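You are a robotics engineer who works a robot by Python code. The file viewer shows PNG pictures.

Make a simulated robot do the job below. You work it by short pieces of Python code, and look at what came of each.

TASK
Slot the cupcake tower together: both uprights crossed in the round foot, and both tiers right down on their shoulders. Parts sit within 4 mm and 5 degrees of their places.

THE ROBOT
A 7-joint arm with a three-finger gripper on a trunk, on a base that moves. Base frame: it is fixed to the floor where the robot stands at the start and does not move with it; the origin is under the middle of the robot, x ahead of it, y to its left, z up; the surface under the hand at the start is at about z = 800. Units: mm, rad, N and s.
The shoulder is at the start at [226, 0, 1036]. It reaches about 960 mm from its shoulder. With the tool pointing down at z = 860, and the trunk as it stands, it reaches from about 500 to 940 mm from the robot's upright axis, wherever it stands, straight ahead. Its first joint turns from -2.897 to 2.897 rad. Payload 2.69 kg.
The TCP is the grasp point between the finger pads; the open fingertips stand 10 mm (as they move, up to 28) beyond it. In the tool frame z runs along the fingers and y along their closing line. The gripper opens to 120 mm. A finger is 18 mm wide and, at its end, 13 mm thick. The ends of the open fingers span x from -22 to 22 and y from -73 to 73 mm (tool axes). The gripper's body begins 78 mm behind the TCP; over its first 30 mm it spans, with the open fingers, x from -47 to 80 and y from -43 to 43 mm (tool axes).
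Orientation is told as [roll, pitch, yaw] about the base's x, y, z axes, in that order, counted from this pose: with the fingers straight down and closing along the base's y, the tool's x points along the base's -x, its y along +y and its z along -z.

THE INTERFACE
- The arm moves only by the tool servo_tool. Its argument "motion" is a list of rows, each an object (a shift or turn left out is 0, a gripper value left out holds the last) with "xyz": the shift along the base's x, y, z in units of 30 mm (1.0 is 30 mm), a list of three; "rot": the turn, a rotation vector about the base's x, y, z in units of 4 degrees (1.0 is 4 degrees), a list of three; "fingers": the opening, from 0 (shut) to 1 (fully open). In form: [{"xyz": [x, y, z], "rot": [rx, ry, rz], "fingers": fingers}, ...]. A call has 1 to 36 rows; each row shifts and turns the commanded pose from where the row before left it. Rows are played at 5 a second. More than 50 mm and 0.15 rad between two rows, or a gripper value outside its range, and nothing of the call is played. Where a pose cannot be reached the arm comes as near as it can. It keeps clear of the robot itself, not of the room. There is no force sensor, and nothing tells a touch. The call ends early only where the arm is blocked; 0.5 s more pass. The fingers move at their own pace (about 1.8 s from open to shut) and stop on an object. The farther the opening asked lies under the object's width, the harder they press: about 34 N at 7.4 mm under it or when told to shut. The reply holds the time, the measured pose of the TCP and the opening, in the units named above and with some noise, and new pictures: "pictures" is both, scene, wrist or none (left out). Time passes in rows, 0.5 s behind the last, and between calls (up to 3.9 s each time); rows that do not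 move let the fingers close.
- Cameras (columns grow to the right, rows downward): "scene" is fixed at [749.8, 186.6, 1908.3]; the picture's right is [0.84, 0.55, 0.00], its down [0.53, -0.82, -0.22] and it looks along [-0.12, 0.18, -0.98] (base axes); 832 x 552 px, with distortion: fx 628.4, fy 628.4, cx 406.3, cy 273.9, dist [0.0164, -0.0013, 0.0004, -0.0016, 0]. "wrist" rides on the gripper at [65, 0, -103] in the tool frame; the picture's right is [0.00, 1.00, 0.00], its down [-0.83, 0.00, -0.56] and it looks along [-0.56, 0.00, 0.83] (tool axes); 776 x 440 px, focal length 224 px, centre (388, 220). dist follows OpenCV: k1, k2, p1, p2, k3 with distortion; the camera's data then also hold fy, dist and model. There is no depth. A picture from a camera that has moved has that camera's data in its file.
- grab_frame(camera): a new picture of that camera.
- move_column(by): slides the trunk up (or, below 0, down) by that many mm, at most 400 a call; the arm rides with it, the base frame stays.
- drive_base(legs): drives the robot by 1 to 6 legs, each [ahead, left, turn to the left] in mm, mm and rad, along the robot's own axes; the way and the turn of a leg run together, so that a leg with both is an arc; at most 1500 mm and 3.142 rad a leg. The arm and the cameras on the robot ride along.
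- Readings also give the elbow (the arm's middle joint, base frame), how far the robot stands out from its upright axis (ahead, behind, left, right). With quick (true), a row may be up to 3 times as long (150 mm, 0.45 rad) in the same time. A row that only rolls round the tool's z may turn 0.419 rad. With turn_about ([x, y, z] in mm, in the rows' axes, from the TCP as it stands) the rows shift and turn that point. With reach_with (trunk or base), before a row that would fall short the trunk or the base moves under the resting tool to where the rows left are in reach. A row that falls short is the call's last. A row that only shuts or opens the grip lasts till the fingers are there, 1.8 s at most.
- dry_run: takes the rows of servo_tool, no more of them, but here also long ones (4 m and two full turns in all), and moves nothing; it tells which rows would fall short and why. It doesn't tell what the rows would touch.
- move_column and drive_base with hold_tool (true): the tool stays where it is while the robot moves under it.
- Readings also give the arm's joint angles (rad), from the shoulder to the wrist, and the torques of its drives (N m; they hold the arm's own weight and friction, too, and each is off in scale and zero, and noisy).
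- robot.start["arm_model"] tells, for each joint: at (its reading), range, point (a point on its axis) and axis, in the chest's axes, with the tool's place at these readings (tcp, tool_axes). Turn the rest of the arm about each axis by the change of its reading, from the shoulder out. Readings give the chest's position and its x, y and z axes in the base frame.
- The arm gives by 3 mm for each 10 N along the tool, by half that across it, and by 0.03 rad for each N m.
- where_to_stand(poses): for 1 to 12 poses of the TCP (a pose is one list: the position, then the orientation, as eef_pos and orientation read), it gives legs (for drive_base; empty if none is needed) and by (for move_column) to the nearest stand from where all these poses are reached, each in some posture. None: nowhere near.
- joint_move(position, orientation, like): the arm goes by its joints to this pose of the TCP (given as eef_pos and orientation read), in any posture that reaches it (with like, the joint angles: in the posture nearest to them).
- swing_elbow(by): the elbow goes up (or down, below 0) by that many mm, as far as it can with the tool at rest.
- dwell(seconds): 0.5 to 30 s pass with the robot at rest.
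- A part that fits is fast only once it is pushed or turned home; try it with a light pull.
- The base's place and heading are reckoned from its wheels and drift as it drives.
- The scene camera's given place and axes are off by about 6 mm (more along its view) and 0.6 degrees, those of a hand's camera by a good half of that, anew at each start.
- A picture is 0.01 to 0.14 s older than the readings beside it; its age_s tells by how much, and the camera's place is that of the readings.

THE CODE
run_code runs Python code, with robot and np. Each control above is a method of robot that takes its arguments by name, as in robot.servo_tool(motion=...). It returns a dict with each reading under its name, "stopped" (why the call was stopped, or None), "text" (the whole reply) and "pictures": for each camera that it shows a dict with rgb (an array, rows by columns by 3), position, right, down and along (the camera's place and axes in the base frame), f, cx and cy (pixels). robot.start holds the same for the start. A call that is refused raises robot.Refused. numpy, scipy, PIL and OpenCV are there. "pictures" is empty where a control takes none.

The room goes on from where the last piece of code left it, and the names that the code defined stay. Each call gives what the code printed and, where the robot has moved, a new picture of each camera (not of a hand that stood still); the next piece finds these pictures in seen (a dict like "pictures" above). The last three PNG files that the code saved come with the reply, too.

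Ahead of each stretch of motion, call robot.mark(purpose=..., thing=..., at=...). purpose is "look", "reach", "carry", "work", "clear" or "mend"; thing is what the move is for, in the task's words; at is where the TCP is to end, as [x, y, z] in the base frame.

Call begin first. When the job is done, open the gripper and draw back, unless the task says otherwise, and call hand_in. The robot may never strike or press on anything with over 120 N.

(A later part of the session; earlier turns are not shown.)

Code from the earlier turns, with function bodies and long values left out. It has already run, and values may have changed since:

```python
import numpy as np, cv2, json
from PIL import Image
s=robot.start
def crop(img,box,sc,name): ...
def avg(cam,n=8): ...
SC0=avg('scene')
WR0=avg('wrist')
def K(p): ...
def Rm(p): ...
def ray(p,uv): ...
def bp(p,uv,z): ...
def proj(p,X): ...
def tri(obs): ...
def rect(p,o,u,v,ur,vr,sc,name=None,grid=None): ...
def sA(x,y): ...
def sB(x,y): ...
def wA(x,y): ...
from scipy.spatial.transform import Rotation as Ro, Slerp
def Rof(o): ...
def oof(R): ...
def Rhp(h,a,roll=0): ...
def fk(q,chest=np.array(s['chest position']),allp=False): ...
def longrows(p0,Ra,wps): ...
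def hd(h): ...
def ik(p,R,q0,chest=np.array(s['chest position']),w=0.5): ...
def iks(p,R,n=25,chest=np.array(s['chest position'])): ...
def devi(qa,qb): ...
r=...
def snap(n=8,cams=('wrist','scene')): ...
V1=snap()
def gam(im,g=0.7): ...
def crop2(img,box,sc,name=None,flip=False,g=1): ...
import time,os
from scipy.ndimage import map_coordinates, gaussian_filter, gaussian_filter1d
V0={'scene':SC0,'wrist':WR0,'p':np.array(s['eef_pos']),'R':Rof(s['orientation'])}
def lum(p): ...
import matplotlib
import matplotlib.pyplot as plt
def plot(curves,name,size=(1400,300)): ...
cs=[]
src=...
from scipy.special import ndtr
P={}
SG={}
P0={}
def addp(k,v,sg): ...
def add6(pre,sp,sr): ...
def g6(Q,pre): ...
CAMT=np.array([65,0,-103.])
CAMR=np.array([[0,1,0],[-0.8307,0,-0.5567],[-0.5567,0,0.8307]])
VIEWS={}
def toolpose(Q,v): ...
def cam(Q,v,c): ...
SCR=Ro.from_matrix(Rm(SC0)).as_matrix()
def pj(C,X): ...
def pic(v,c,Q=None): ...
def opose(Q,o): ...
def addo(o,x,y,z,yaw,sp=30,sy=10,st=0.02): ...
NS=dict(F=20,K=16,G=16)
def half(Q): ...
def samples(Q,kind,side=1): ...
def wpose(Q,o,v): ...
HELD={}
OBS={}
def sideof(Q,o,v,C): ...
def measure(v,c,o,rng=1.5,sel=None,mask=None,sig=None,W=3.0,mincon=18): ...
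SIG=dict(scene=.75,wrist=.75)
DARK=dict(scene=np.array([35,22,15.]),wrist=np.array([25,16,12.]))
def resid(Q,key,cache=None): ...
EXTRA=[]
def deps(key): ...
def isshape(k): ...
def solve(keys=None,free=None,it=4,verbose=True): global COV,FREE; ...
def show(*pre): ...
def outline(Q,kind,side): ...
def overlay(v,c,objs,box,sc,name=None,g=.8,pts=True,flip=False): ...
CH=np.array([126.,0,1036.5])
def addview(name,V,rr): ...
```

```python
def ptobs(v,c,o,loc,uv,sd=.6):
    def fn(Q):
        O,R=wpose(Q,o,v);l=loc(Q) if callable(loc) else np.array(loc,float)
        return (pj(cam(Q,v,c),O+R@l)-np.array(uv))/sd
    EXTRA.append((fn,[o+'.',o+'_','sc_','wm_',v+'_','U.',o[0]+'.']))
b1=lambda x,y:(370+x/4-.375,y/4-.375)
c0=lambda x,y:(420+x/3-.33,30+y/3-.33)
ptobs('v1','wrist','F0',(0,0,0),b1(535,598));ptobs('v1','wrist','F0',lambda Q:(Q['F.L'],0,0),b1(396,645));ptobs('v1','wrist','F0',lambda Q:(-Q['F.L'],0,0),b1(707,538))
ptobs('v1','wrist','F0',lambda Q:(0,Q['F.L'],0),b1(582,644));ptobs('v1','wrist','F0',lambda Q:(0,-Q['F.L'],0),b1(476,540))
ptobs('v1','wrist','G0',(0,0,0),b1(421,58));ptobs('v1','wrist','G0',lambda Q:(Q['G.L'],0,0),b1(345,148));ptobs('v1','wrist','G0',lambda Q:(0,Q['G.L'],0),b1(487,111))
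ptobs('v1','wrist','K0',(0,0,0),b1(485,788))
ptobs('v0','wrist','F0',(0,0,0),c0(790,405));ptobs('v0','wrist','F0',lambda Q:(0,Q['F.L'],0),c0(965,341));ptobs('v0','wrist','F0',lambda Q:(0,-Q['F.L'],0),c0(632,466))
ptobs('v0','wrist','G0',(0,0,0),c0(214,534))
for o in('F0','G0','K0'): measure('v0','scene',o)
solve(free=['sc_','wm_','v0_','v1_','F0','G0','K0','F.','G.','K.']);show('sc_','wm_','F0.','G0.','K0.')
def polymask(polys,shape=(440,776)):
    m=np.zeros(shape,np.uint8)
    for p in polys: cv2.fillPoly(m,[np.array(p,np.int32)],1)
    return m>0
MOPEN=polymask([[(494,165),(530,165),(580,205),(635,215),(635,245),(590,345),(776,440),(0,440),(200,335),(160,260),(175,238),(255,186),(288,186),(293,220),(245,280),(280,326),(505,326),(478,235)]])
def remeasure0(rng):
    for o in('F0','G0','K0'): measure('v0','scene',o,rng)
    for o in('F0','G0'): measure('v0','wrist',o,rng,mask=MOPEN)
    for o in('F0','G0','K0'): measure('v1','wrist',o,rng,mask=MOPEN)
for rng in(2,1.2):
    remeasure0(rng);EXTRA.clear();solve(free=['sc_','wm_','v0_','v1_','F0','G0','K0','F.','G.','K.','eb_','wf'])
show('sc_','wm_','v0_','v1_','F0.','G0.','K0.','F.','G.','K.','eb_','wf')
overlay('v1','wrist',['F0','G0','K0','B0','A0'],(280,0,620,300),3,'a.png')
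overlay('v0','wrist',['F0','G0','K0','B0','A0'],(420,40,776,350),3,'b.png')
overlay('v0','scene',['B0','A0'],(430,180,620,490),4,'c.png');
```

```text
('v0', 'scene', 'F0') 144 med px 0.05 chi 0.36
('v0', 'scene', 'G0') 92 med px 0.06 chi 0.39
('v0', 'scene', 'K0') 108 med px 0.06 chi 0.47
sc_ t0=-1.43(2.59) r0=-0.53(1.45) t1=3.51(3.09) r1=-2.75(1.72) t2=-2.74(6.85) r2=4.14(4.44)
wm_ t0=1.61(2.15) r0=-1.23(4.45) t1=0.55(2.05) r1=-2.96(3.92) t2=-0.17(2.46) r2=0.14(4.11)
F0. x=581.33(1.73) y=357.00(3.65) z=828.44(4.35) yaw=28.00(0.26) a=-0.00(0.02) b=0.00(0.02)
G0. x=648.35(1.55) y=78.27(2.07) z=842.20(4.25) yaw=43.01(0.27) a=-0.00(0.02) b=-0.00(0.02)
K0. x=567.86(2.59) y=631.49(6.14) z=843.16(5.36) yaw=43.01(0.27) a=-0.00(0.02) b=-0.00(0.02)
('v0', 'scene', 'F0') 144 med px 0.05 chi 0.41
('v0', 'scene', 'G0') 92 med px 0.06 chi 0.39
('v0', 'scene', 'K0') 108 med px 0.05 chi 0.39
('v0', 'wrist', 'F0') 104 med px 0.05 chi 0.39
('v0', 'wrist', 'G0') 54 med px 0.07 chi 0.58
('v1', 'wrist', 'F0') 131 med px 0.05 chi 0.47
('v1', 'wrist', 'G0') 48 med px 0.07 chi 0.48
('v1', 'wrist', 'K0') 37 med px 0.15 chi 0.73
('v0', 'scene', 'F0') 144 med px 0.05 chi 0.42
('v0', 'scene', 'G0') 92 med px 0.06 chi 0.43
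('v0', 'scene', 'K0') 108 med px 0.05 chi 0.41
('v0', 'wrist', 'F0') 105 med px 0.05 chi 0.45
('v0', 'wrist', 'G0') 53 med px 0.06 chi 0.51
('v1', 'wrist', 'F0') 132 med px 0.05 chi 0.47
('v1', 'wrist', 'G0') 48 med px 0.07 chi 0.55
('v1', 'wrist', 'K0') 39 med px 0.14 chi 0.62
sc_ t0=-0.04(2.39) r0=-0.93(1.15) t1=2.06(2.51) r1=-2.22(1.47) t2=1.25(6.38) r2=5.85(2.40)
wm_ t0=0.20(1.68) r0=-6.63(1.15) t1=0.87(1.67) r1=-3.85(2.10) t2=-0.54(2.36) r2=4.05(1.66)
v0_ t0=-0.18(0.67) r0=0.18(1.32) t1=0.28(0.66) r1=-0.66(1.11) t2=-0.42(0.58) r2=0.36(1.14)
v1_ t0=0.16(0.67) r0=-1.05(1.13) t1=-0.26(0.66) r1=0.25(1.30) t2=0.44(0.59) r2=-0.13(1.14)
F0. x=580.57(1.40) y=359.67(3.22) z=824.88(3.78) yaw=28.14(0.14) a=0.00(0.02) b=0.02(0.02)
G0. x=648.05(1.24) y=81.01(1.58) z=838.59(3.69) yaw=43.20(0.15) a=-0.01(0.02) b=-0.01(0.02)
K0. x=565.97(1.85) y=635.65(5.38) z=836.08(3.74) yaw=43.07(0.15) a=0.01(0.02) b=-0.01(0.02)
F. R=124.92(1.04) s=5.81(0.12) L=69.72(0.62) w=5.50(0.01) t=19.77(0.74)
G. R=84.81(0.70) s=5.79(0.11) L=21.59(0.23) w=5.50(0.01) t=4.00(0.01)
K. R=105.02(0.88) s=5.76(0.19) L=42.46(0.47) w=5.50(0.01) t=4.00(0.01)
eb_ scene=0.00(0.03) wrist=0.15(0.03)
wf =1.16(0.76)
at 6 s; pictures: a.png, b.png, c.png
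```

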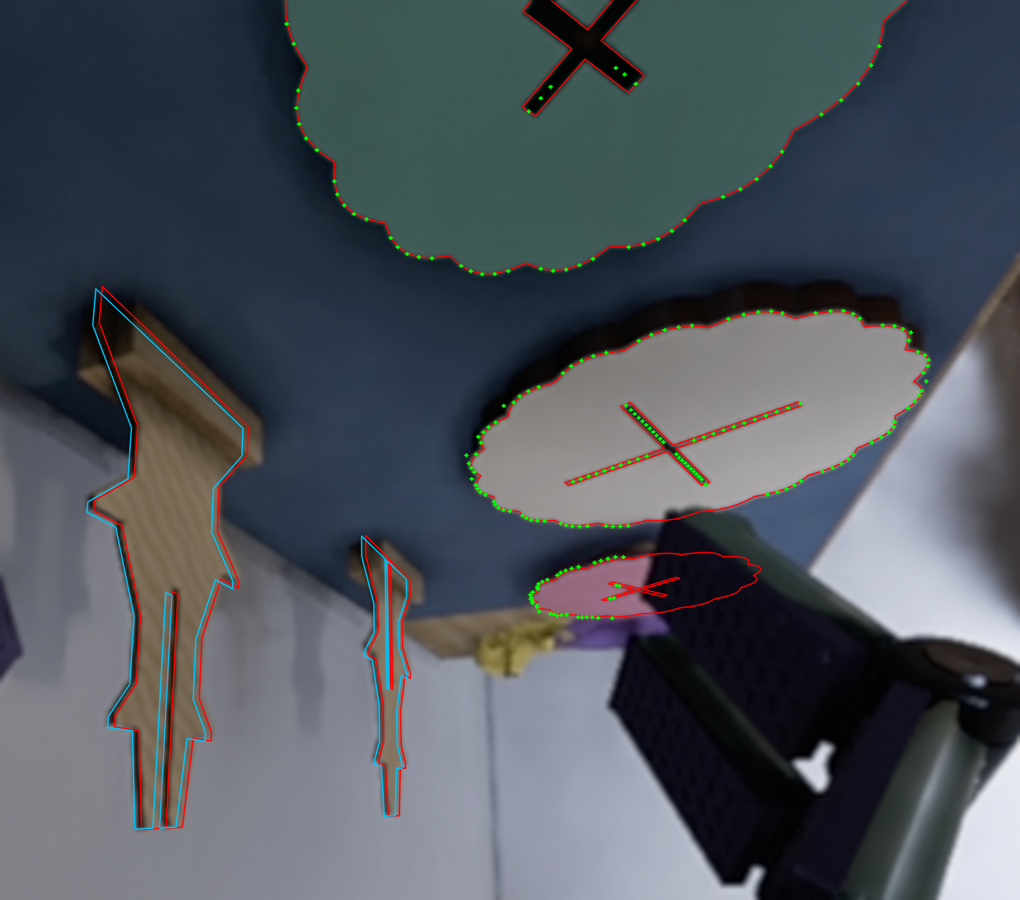

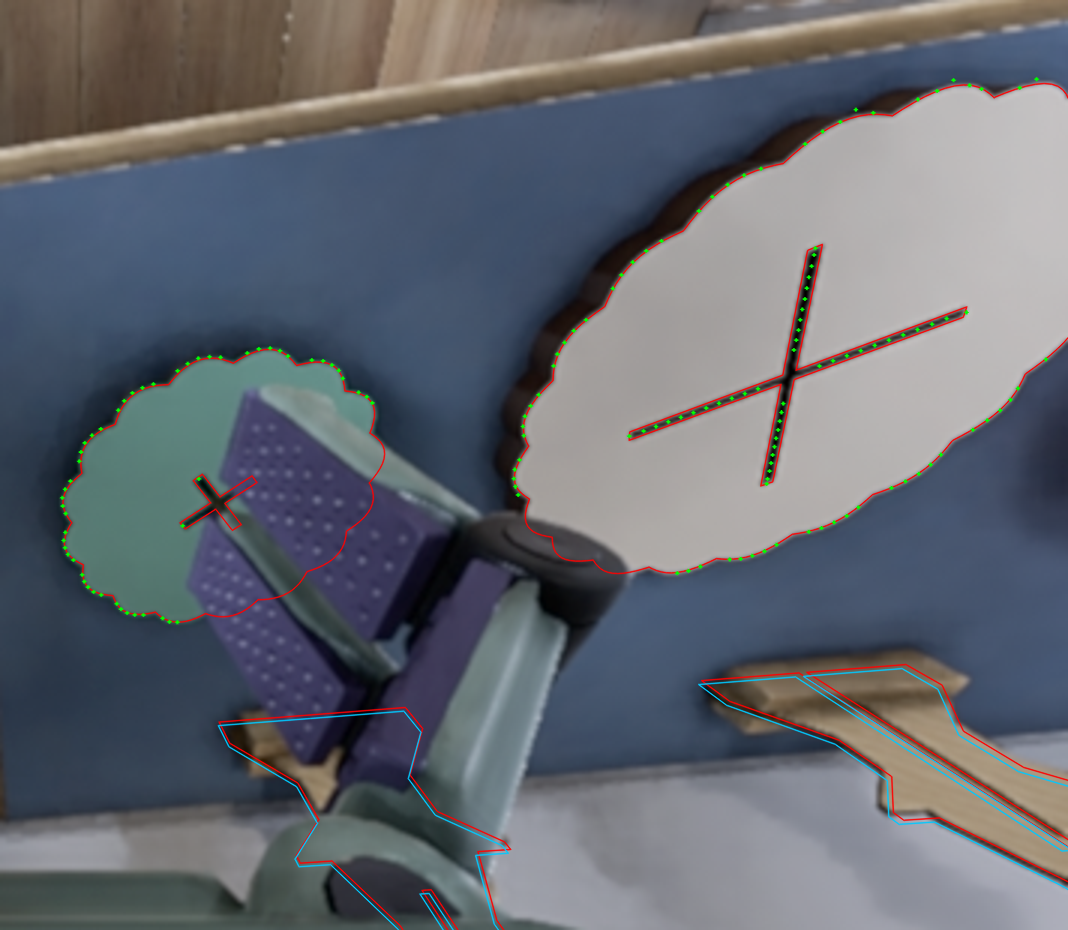

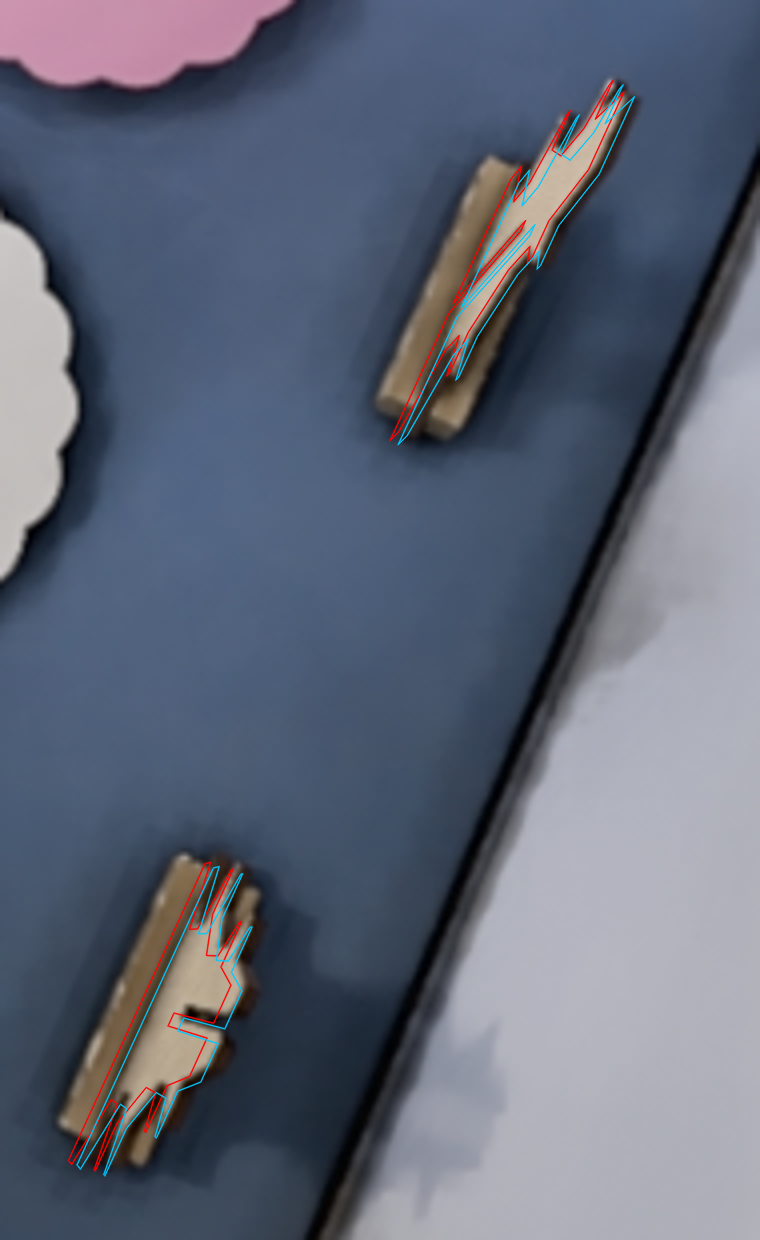

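```python
a1=lambda x,y:(290+x/5-.4,90+y/5-.4)
fB=lambda u,h:(lambda Q:np.array([u,Q['U.t']/2,Q['U.'+h]]))
ptobs('v1','wrist','B0',fB(0,'hsB'),a1(244,533));ptobs('v1','wrist','B0',fB(0,'h9'),a1(227,928))
ptobs('v0','scene','B0',fB(0,'hsB'),sB(463,442));ptobs('v0','scene','B0',fB(0,'h9'),sB(538,461))
ptobs('v1','wrist','A0',fB(0,'hsA'),a1(605,688));ptobs('v1','wrist','A0',fB(0,'h9'),a1(604,908))
ptobs('v0','scene','A0',fB(0,'hsA'),sA(497,395));ptobs('v0','wrist','A0',fB(0,'hsA'),wA(1008,618))
for k in('z','a','b','yaw'):
    pass
solve(free=['B0.x','B0.y','A0.x','A0.y','U.hs','U.h9'],verbose=False);show('B0.','A0.','U.')
above=lambda h:(lambda x,sg,kd,u:x[:,2]>h)
selsc=lambda x,sg,kd,u:(x[:,2]>50)&np.isin(np.abs(sg),(3,7,8,12,13,30,31))
def remeasure1(rng):
    measure('v1','wrist','B0',rng,sel=above(48));measure('v1','wrist','A0',rng,sel=above(55),W=2)
    measure('v0','wrist','A0',rng,sel=above(45))
    measure('v0','scene','B0',rng,sel=lambda x,sg,kd,u:(x[:,2]>50)&np.isin(np.abs(sg),(7,12,13,30,31)),W=2)
    measure('v0','scene','A0',rng,sel=lambda x,sg,kd,u:(x[:,2]>50)&np.isin(np.abs(sg),(7,12,13,30)),W=2)
for rng in(1.5,1,1):
    remeasure1(rng);EXTRA.clear();solve(verbose=rng==1 and False)
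solve(it=1)
show('sc_','wm_','F0.','G0.','K0.','B0.','A0.','U.','eb_','wf')
overlay('v1','wrist',['B0','A0'],(290,90,440,290),6,'a.png')
overlay('v0','wrist',['A0'],(630,230,776,350),7,'b.png')
Image.fromarray(np.hstack([overlay('v0','scene',['B0'],(435,385,505,480),10),overlay('v0','scene',['A0'],(520,198,595,293),10)])).save('c.png')
```

```text
B0. x=855.82(0.49) y=223.36(0.66) z=806.00(0.00) yaw=96.98(10.00) a=0.00(0.00) b=0.00(0.00)
A0. x=807.76(0.65) y=559.00(1.15) z=806.00(0.00) yaw=96.99(10.00) a=0.00(0.00) b=0.00(0.00)
U. w0=68.00(0.00) h0=20.00(0.00) w1=37.00(0.00) h1=57.00(0.00) h2=85.00(0.00) w2=62.00(0.00) h4=113.00(0.00) d=5.00(0.00) w3=43.00(0.00) w4=26.00(0.00) h5=153.00(0.00) h6=187.00(0.00) w5=39.00(0.00) h8=209.00(0.00) w6=22.00(0.00) w7=16.00(0.00) h9=254.56(0.76) hsB=130.71(1.01) hsA=127.64(0.78) t=4.00(0.00) ws=5.20(0.00)
('v0', 'scene', 'F0') 144 med px 0.05 chi 0.42
('v0', 'scene', 'G0') 92 med px 0.06 chi 0.45
('v0', 'scene', 'K0') 108 med px 0.05 chi 0.45
('v0', 'wrist', 'F0') 105 med px 0.06 chi 0.51
('v0', 'wrist', 'G0') 53 med px 0.06 chi 0.49
('v1', 'wrist', 'F0') 132 med px 0.07 chi 0.58
('v1', 'wrist', 'G0') 48 med px 0.07 chi 0.55
('v1', 'wrist', 'K0') 39 med px 0.15 chi 0.75
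('v1', 'wrist', 'B0') 114 med px 0.14 chi 0.95
('v1', 'wrist', 'A0') 102 med px 0.10 chi 0.81
('v0', 'wrist', 'A0') 43 med px 0.06 chi 0.49
('v0', 'scene', 'B0') 59 med px 0.10 chi 0.64
('v0', 'scene', 'A0') 47 med px 0.09 chi 0.59
sc_ t0=-1.73(2.00) r0=2.80(0.72) t1=1.20(2.26) r1=-1.38(1.02) t2=9.80(5.92) r2=5.67(2.37)
wm_ t0=-1.15(1.60) r0=-7.27(1.13) t1=1.73(1.64) r1=-2.99(2.09) t2=-1.25(2.34) r2=3.66(1.64)
F0. x=581.13(1.38) y=355.04(2.96) z=828.76(3.55) yaw=28.09(0.14) a=0.01(0.02) b=0.02(0.02)
G0. x=647.67(1.23) y=79.66(1.54) z=842.37(3.46) yaw=43.16(0.14) a=-0.01(0.02) b=-0.02(0.02)
K0. x=566.84(1.82) y=627.43(4.89) z=839.82(3.50) yaw=43.07(0.15) a=0.00(0.02) b=-0.00(0.02)
B0. x=852.63(2.32) y=219.68(2.22) z=805.81(3.32) yaw=97.89(0.17) a=0.19(0.06) b=0.22(0.06)
A0. x=805.14(2.33) y=550.08(4.35) z=804.27(3.34) yaw=98.23(0.17) a=0.34(0.06) b=0.55(0.13)
U. w0=71.88(3.08) h0=20.64(1.90) w1=36.46(0.30) h1=55.61(1.96) h2=83.60(1.68) w2=62.01(0.81) h4=110.88(1.63) d=5.78(0.50) w3=45.93(0.40) w4=26.03(0.25) h5=155.20(1.66) h6=185.54(1.71) w5=38.91(0.40) h8=208.79(1.69) w6=22.72(0.24) w7=14.31(0.19) h9=256.52(1.83) hsB=131.91(1.77) hsA=134.00(2.10) t=4.00(0.01) ws=5.20(0.01)
eb_ scene=-0.05(0.03) wrist=0.07(0.02)
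wf =1.32(0.60)
at 6 s; pictures: a.png, b.png, c.png
```

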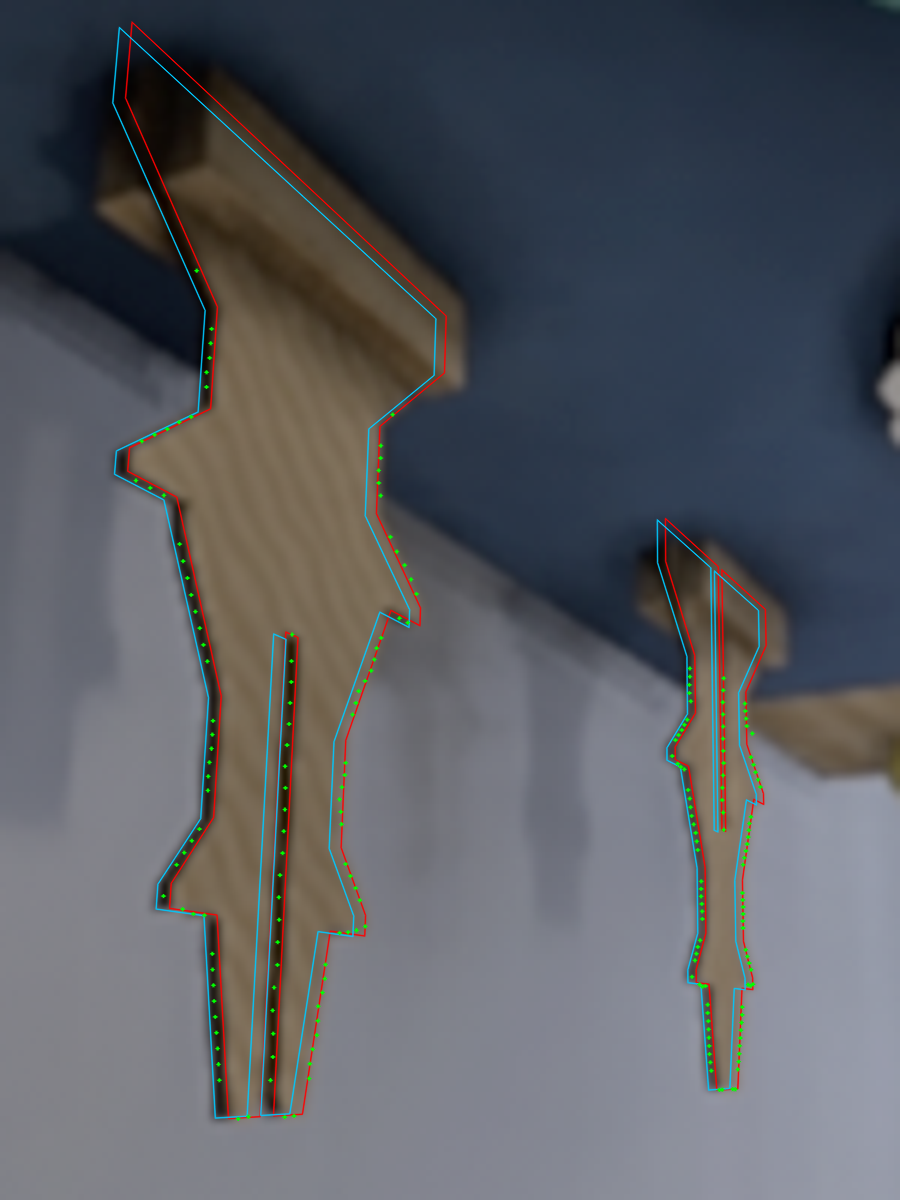

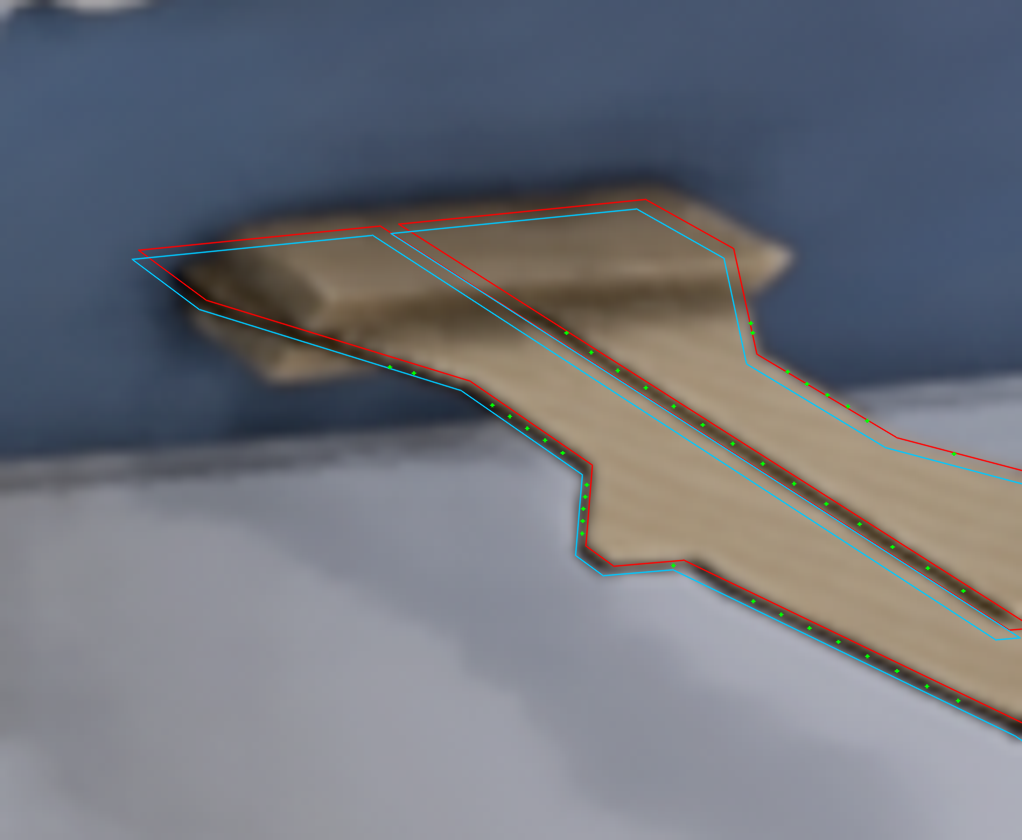

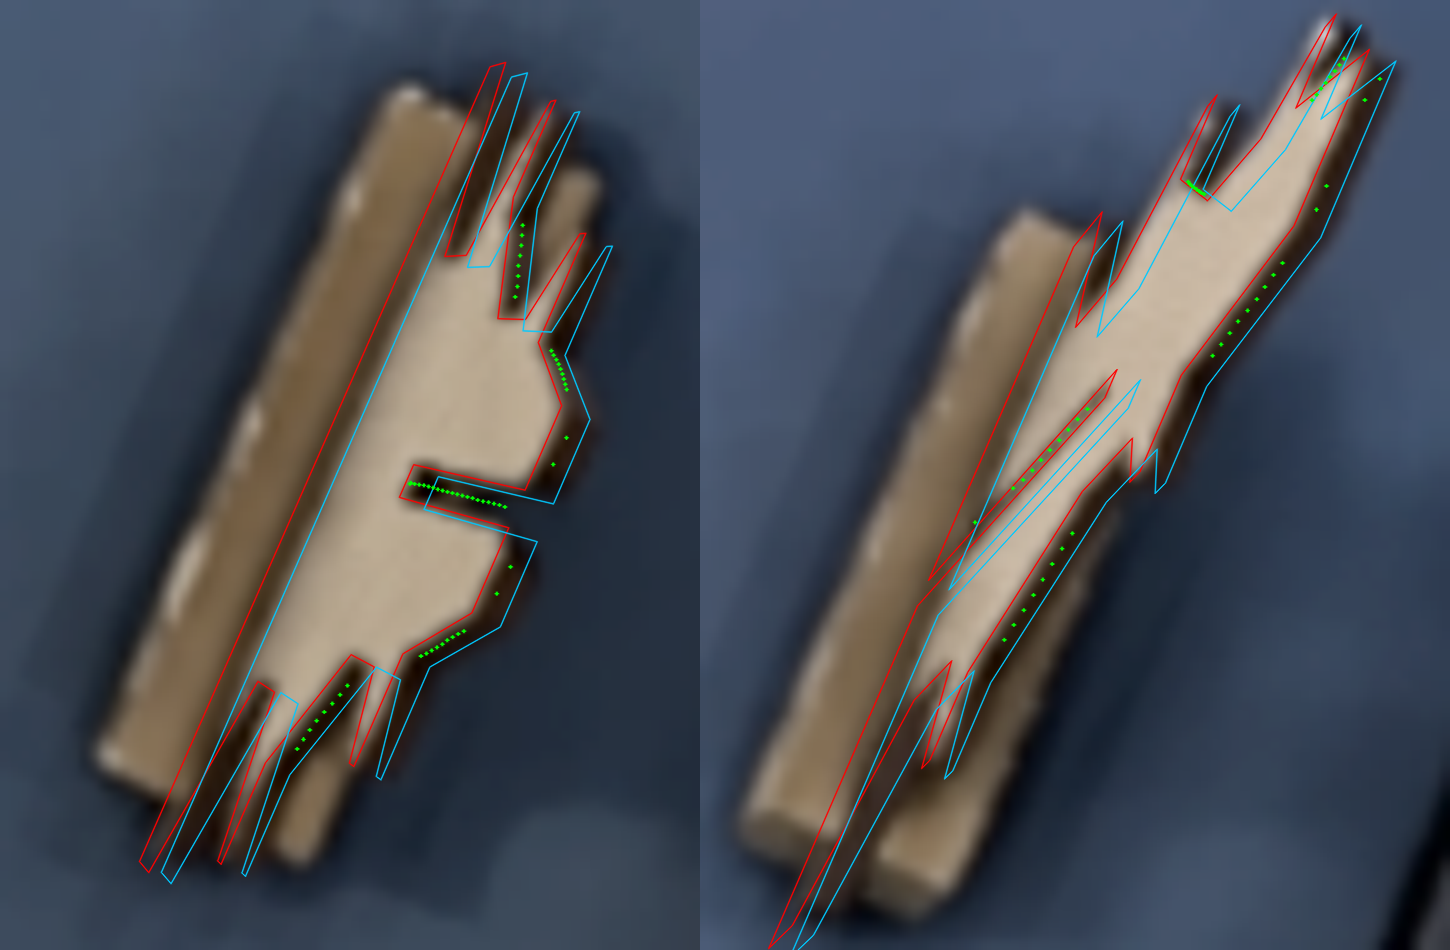

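```python
def prof(v,c,o,a,b,d,rng=10,n=30,step=.1):
    C=cam(P,v,c);O,R=wpose(P,o,v);a=np.array(a,float);b=np.array(b,float);ss=np.arange(-rng,rng+.01,step)
    X=a+(b-a)*np.linspace(0,1,n)[:,None,None]+ss[None,:,None]*np.array(d,float)
    u=pj(C,O+X@R.T).astype(np.float32);img=VIEWS[v][c].get('f32',VIEWS[v][c]['rgb'].astype(np.float32))
    return ss,np.stack([map_coordinates(img[...,k],[u[...,1],u[...,0]],order=3) for k in range(3)],-1).mean(0)
def fw(ss,p,dark=None):
    p=p.mean(1);bg=(p[:15].mean()+p[-15:].mean())/2;m=p.min();h=(bg+m)/2;i=np.where(p<h)[0]
    return round(ss[i[-1]]-ss[i[0]]+.1,2),round(float(((bg-p)/(bg-(m if dark is None else dark))).sum()*.1),2),round(m,1),round(bg,1)
cs=[]
for v,c,o,a,b,d in [('v1','wrist','G0',(8,0,0),(18,0,0),(0,1,0)),('v1','wrist','G0',(0,8,0),(0,18,0),(1,0,0)),('v0','scene','G0',(8,0,0),(18,0,0),(0,1,0)),('v0','scene','K0',(8,0,0),(38,0,0),(0,1,0)),
    ('v0','scene','F0',(8,0,0),(60,0,0),(0,1,0)),('v0','scene','F0',(0,8,0),(0,60,0),(1,0,0)),('v1','wrist','F0',(0,-60,0),(0,-10,0),(1,0,0)),
    ('v0','scene','B0',(0,2,170),(0,2,230),(1,0,0)),('v1','wrist','B0',(0,2,140),(0,2,240),(1,0,0))]:
    ss,p=prof(v,c,o,a,b,d);print(v,c,o,fw(ss,p));cs.append((ss,p.mean(1)))
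ss,p=prof('v0','scene','B0',(7,0,256),(12,0,256),(0,1,0));c2=[(ss,p[:,k]) for k in(2,0,1)]
ss,p=prof('v0','scene','A0',(-10,0,256),(10,0,256),(0,1,0));c3=[(ss,p[:,k]) for k in(2,0,1)]
plot([cs[:4],cs[4:],c2,c3],'a.png',(1100,260))
def rect2(v,c,o,ur,vr,sc,y=None,g=.7,grid=10):
    p=pic(v,c);p['rgb']=gam(p['rgb'],g);O,R=wpose(P,o,v)
    if o[0] in'AB':
        y=sideof(P,o,v,cam(P,v,c))*P['U.t']/2 if y is None else y
        return rect(p,O+R[:,1]*y,R[:,0],R[:,2],ur,vr,sc,None,grid)
    return rect(p,O,R[:,0],R[:,1],ur,vr,sc,None,grid)
Image.fromarray(rect2('v1','wrist','B0',(-80,80),(80,270),6)).save('b.png')
Image.fromarray(rect2('v1','wrist','G0',(-30,30),(-30,30),12,g=.5)).save('c.png')
```

```text
v1 wrist G0 (np.float64(5.7), 5.63, np.float32(0.8), np.float32(59.2))
v1 wrist G0 (np.float64(6.0), 5.95, np.float32(0.4), np.float32(59.1))
v0 scene G0 (np.float64(5.6), 5.49, np.float32(0.6), np.float32(99.3))
v0 scene K0 (np.float64(5.4), 5.38, np.float32(14.3), np.float32(160.3))
v0 scene F0 (np.float64(5.5), 5.37, np.float32(0.7), np.float32(177.4))
v0 scene F0 (np.float64(5.3), 5.28, np.float32(0.3), np.float32(188.4))
v1 wrist F0 (np.float64(4.8), 4.77, np.float32(11.1), np.float32(121.1))
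v0 scene B0 (np.float64(5.8), 5.69, np.float32(14.9), np.float32(149.4))
v1 wrist B0 (np.float64(5.3), 5.5, np.float32(17.2), np.float32(82.7))
at 6 s; pictures: a.png, b.png, c.png
```

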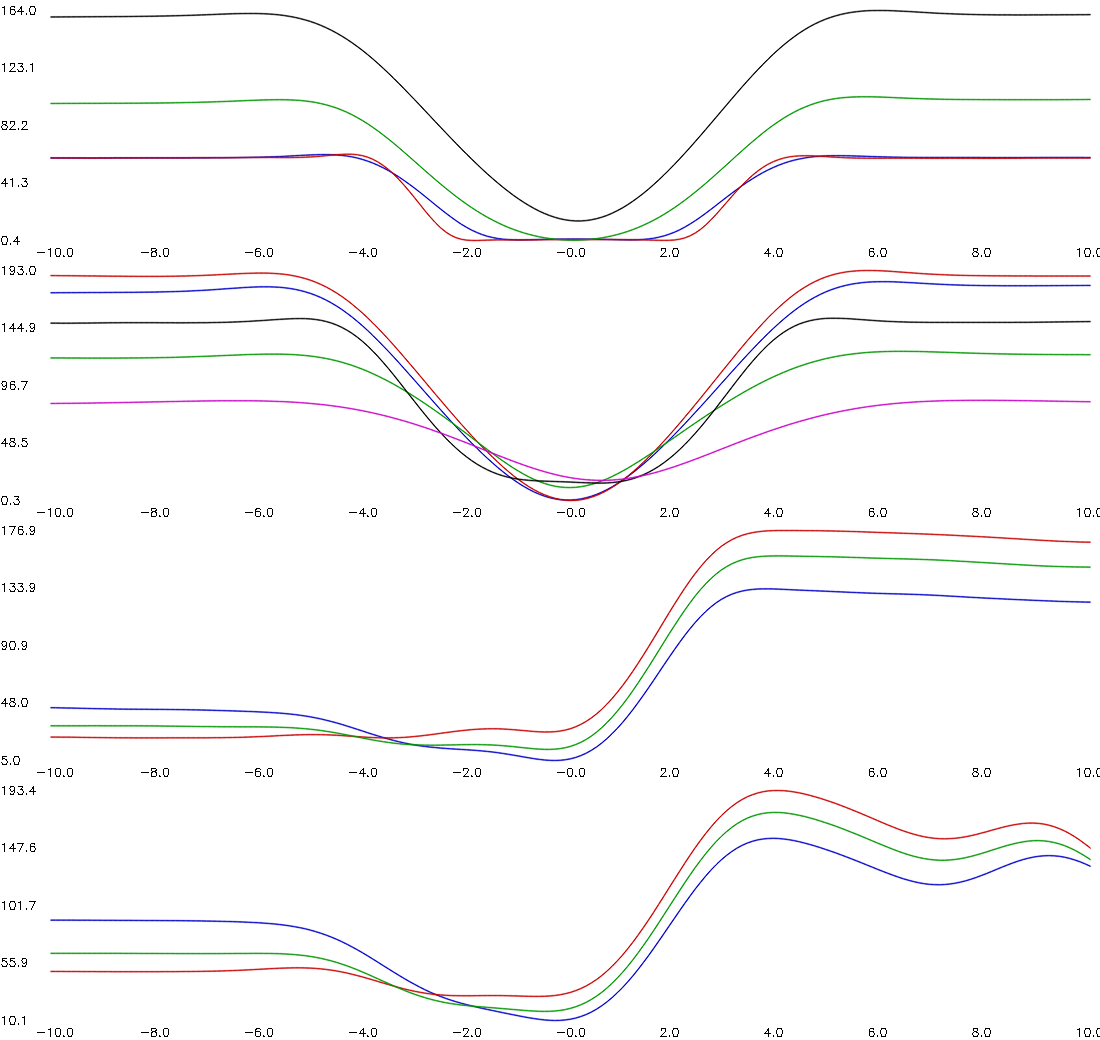

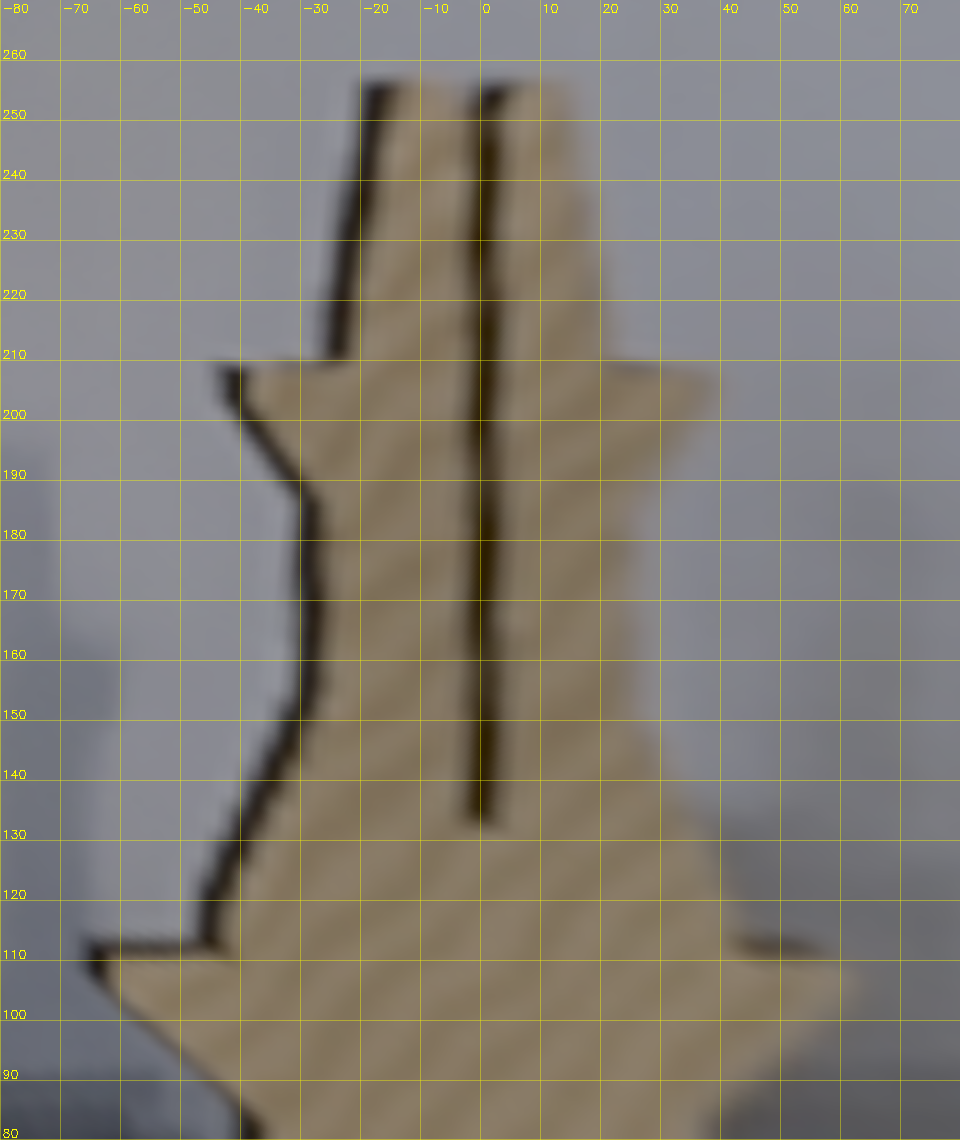

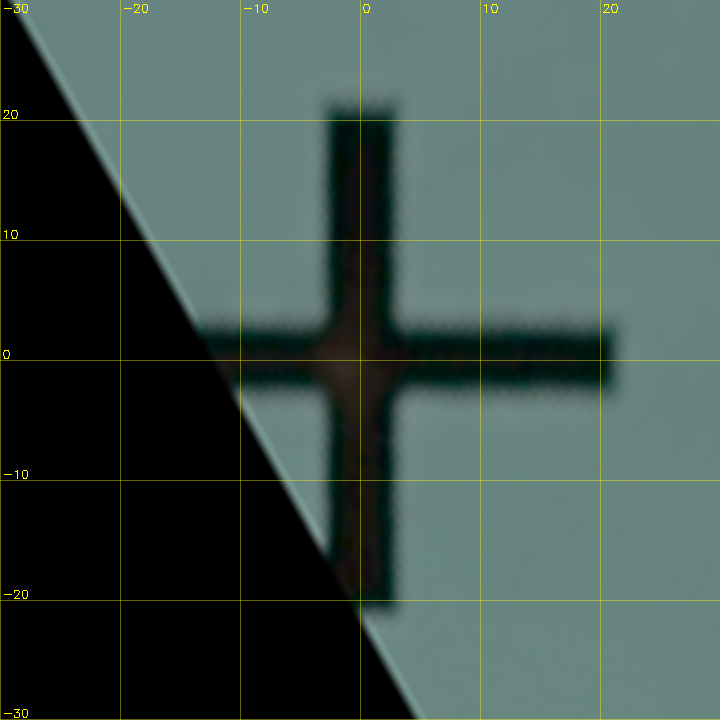

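```python
def lin(im,g=2.2): return (255*(np.maximum(im,0)/255.)**g).astype(np.float32)
def prof(v,c,o,a,b,d,rng=10,n=30,step=.1,g=2.2):
    C=cam(P,v,c);O,R=wpose(P,o,v);a=np.array(a,float);b=np.array(b,float);ss=np.arange(-rng,rng+.01,step)
    X=a+(b-a)*np.linspace(0,1,n)[:,None,None]+ss[None,:,None]*np.array(d,float)
    u=pj(C,O+X@R.T).astype(np.float32);img=lin(VIEWS[v][c].get('f32',VIEWS[v][c]['rgb'].astype(np.float32)),g)
    return ss,np.stack([map_coordinates(img[...,k],[u[...,1],u[...,0]],order=3) for k in range(3)],-1).mean(0)
for g in(1.6,2.2):
  cs=[]
  for v,c,o,a,b,d in [('v1','wrist','G0',(8,0,0),(18,0,0),(0,1,0)),('v1','wrist','G0',(0,8,0),(0,18,0),(1,0,0)),('v0','scene','G0',(8,0,0),(18,0,0),(0,1,0)),('v0','scene','K0',(8,0,0),(38,0,0),(0,1,0)),
    ('v0','scene','F0',(8,0,0),(60,0,0),(0,1,0)),('v0','scene','F0',(0,8,0),(0,60,0),(1,0,0)),('v1','wrist','F0',(0,-60,0),(0,-10,0),(1,0,0)),('v0','wrist','F0',(-60,0,0),(-10,0,0),(0,1,0)),
    ('v0','scene','B0',(0,2,170),(0,2,230),(1,0,0)),('v1','wrist','B0',(0,2,140),(0,2,240),(1,0,0))]:
    ss,p=prof(v,c,o,a,b,d,g=g);print(g,v,c,o,[float(x) for x in fw(ss,p,0.5)]);cs.append((ss,p.mean(1)/p.mean(1)[0]))
ss,p=prof('v0','scene','B0',(7,0,256),(12,0,256),(0,1,0));c2=[(ss,p[:,2]/p[-1,2]),(ss,p[:,2]/p[0,2]*(ss<0))]
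ss,p=prof('v0','scene','A0',(-10,0,256),(10,0,256),(0,1,0));c3=[(ss,p[:,2]/p[140,2]),(ss,p[:,2]/p[0,2]*(ss<0))]
plot([cs[:4],cs[4:],c2,c3],'a.png',(1100,260))
```

```text
1.6 v1 wrist G0 [6.3, 6.25, 0.0, 25.100000381469727]
1.6 v1 wrist G0 [6.4, 6.43, -0.0, 25.0]
1.6 v0 scene G0 [6.5, 6.35, -0.0, 57.20000076293945]
1.6 v0 scene K0 [6.3, 5.98, 2.700000047683716, 122.80000305175781]
1.6 v0 scene F0 [6.5, 6.28, -1.0, 142.8000030517578]
1.6 v0 scene F0 [6.4, 6.19, -1.0, 157.1999969482422]
1.6 v1 wrist F0 [5.6, 5.37, 1.2999999523162842, 77.5999984741211]
1.6 v0 wrist F0 [5.7, 5.54, -0.30000001192092896, 116.30000305175781]
1.6 v0 scene B0 [6.4, 6.05, 3.4000000953674316, 109.30000305175781]
1.6 v1 wrist B0 [6.1, 5.62, 3.799999952316284, 42.79999923706055]
2.2 v1 wrist G0 [6.7, 6.76, -0.0, 10.800000190734863]
2.2 v1 wrist G0 [6.6, 6.82, -0.0, 10.699999809265137]
2.2 v0 scene G0 [7.0, 6.9, -0.0, 33.29999923706055]
2.2 v0 scene K0 [6.9, 6.64, 0.6000000238418579, 94.9000015258789]
2.2 v0 scene F0 [7.1, 6.82, -0.10000000149011612, 114.9000015258789]
2.2 v0 scene F0 [7.0, 6.74, -0.10000000149011612, 131.1999969482422]
2.2 v1 wrist F0 [6.3, 6.0, 0.0, 49.70000076293945]
2.2 v0 wrist F0 [6.3, 6.0, -0.10000000149011612, 86.69999694824219]
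2.2 v0 scene B0 [6.8, 6.55, 0.699999988079071, 80.30000305175781]
2.2 v1 wrist B0 [6.8, 6.51, 0.800000011920929, 22.399999618530273]
at 6 s; pictures: a.png
```

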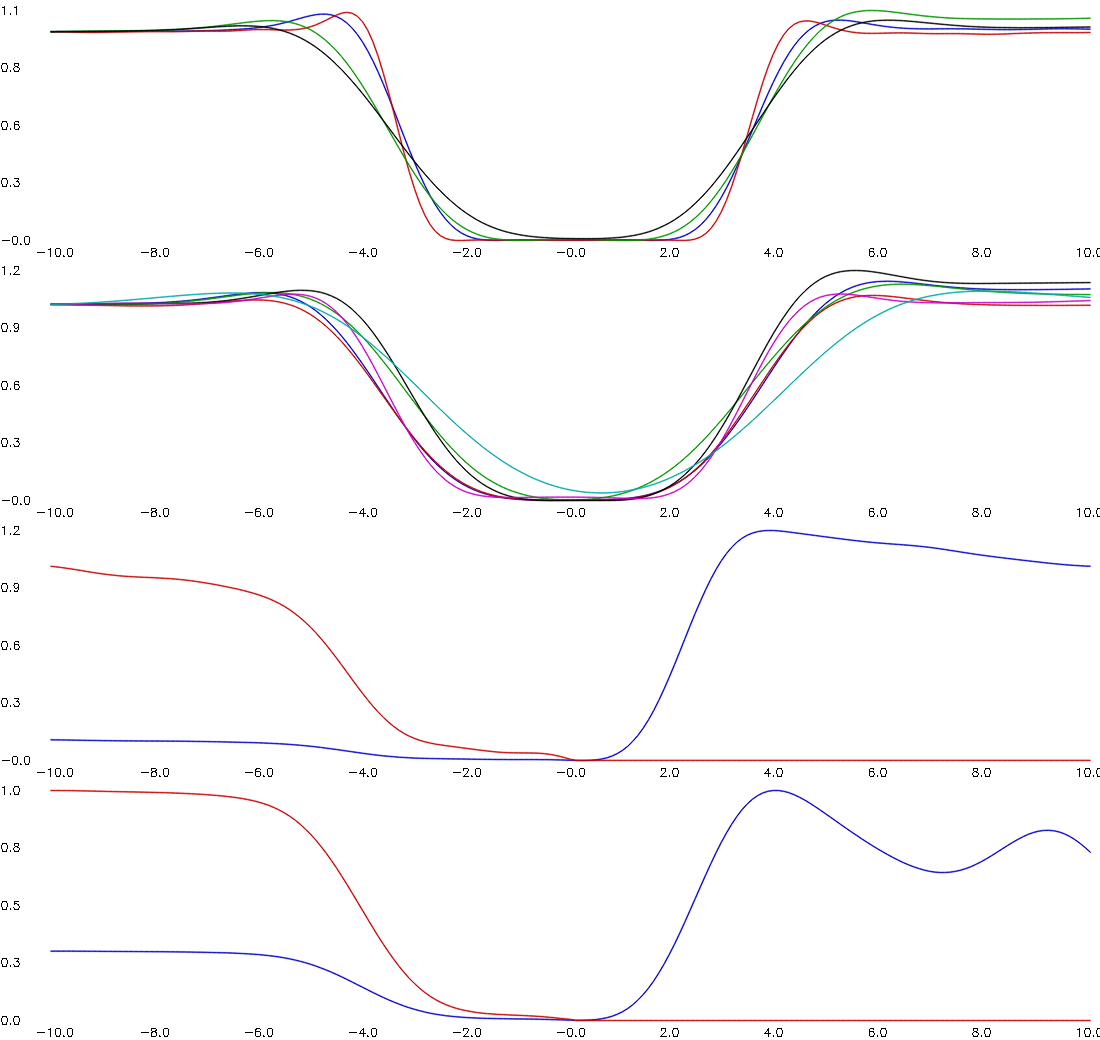

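```python
src=src.replace("img=VIEWS[v][c].get('f32',VIEWS[v][c]['rgb'].astype(np.float32));h,w_=img.shape[:2]",
 "img=lin(VIEWS[v][c].get('f32',VIEWS[v][c]['rgb'].astype(np.float32)),GL);h,w_=img.shape[:2]")
src=src.replace("        a=ndtr((ss[None]-ds[:,None])/sig)","        scl=150/max(pr.max(),1e-3);con=np.abs(lin(pr.max(0),1/GL)-lin(pr.min(0),1/GL)).max();pr=pr*scl\n        a=ndtr((ss[None]-ds[:,None])/sig)")
src=src.replace("dark=DARK[c]","dark=lin(DARK[c],GL)*scl").replace("        con=np.abs(pr.max(0)-pr.min(0)).max()\n","")
src=src.replace("sd=np.sqrt(2*(rms**2+1)*6/cur+.1**2)","sd=np.sqrt(2*(rms**2+(100/con)**2)*3/cur+.08**2)")
src=src.replace("seg(a,b,cnt[i],np.array([sg*d[1],0,-d[0]]),back,0,.15,sid=sg*(i+1))",
 "if i in(6,11): a=a+[0,0,Q['U.hn']];d=H[i+1]-H[i]-[0,Q['U.hn']];d=d/np.linalg.norm(d)\n                seg(a,b,cnt[i],np.array([sg*d[1],0,-d[0]]),back,0,.15,sid=sg*(i+1))")
src=src.replace("H=half(Q)[:-1];w=","H=half(Q)[:-1];H=np.insert(H,[7,12],H[[6,11]]+[0,Q['U.hn']],axis=0);w=")
for a in("P={};SG={};P0={}\n","VIEWS={}\n","HELD={}\n","OBS={}\n","EXTRA=[]\n"): src=src.replace(a,"")
exec(src);GL=1.9;SIG.update(scene=.7,wrist=.7)
addp('U.hn',8,1);addp('U.t',6,.01);addp('U.ws',6.6,.01)
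addp('U.w3',42,.5);addp('U.w6',21,.5);addp('U.w0',69,1);addp('U.h0',20,1)
for k in 'FKG': addp(k+'.w',6.6,.01)
addp('K.t',6,.01);addp('G.t',6,.01);addp('F.t',20,1)
for k,v in(('F',125),('K',105),('G',85)): addp(k+'.R',v,.4)
for rng in(1.2,1,1):
    remeasure0(rng);remeasure1(rng);solve(verbose=False,it=2)
solve(it=1)
show('sc_','wm_','v0_','v1_','F0.','G0.','K0.','B0.','A0.','U.','F.','K.','G.','eb_','wf')
overlay('v1','wrist',['B0','A0'],(290,90,440,290),6,'a.png');
```

```text
('v0', 'scene', 'F0') 144 med px 0.06 chi 0.61
('v0', 'scene', 'G0') 92 med px 0.05 chi 0.53
('v0', 'scene', 'K0') 108 med px 0.05 chi 0.53
('v0', 'wrist', 'F0') 105 med px 0.05 chi 0.53
('v0', 'wrist', 'G0') 54 med px 0.05 chi 0.60
('v1', 'wrist', 'F0') 133 med px 0.05 chi 0.59
('v1', 'wrist', 'G0') 48 med px 0.05 chi 0.52
('v1', 'wrist', 'K0') 39 med px 0.10 chi 0.58
('v1', 'wrist', 'B0') 116 med px 0.09 chi 0.85
('v1', 'wrist', 'A0') 107 med px 0.08 chi 0.80
('v0', 'wrist', 'A0') 47 med px 0.05 chi 0.53
('v0', 'scene', 'B0') 59 med px 0.05 chi 0.62
('v0', 'scene', 'A0') 46 med px 0.09 chi 0.86
sc_ t0=0.68(1.13) r0=1.62(0.55) t1=-1.41(1.55) r1=-2.22(0.84) t2=-1.52(3.01) r2=6.53(2.33)
wm_ t0=0.83(1.24) r0=-5.86(1.10) t1=0.10(1.47) r1=-3.68(2.06) t2=-0.58(2.33) r2=3.00(1.61)
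v0_ t0=-0.12(0.67) r0=0.28(1.32) t1=0.18(0.66) r1=0.47(1.08) t2=-0.28(0.58) r2=0.11(1.13)
v1_ t0=0.12(0.67) r0=0.03(1.10) t1=-0.21(0.65) r1=-0.29(1.30) t2=0.28(0.58) r2=-0.01(1.13)
F0. x=580.65(1.38) y=360.51(1.62) z=824.52(2.46) yaw=28.13(0.14) a=0.02(0.02) b=0.01(0.02)
G0. x=648.38(1.18) y=80.98(1.47) z=837.83(2.45) yaw=43.14(0.14) a=-0.01(0.02) b=-0.00(0.02)
K0. x=566.10(1.82) y=636.72(1.94) z=836.85(2.47) yaw=43.14(0.14) a=-0.01(0.02) b=-0.00(0.02)
B0. x=857.46(1.36) y=223.37(1.68) z=803.04(2.78) yaw=97.85(0.15) a=0.11(0.04) b=0.16(0.05)
A0. x=809.33(1.74) y=559.54(1.94) z=802.54(2.78) yaw=97.95(0.15) a=0.14(0.05) b=0.35(0.10)
U. w0=69.24(0.94) h0=20.23(0.95) w1=36.38(0.11) h1=54.52(1.75) h2=82.08(1.42) w2=62.18(0.20) h4=109.78(1.41) d=6.05(0.18) w3=41.98(0.34) w4=25.72(0.11) h5=154.56(1.45) h6=185.90(1.45) w5=39.03(0.19) h8=209.70(1.42) w6=21.38(0.17) w7=13.91(0.11) h9=258.23(1.44) hsB=131.59(1.52) hsA=133.85(1.92) t=6.00(0.01) ws=6.60(0.01) hn=8.30(0.74)
F. R=124.96(0.26) s=5.97(0.08) L=70.37(0.24) w=6.60(0.01) t=20.88(0.54)
K. R=104.75(0.22) s=5.92(0.14) L=43.02(0.31) w=6.60(0.01) t=6.00(0.01)
G. R=84.93(0.18) s=5.95(0.07) L=22.02(0.14) w=6.60(0.01) t=6.00(0.01)
eb_ scene=-0.01(0.02) wrist=0.10(0.02)
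wf =-0.14(0.47)
at 6 s; pictures: a.png
```

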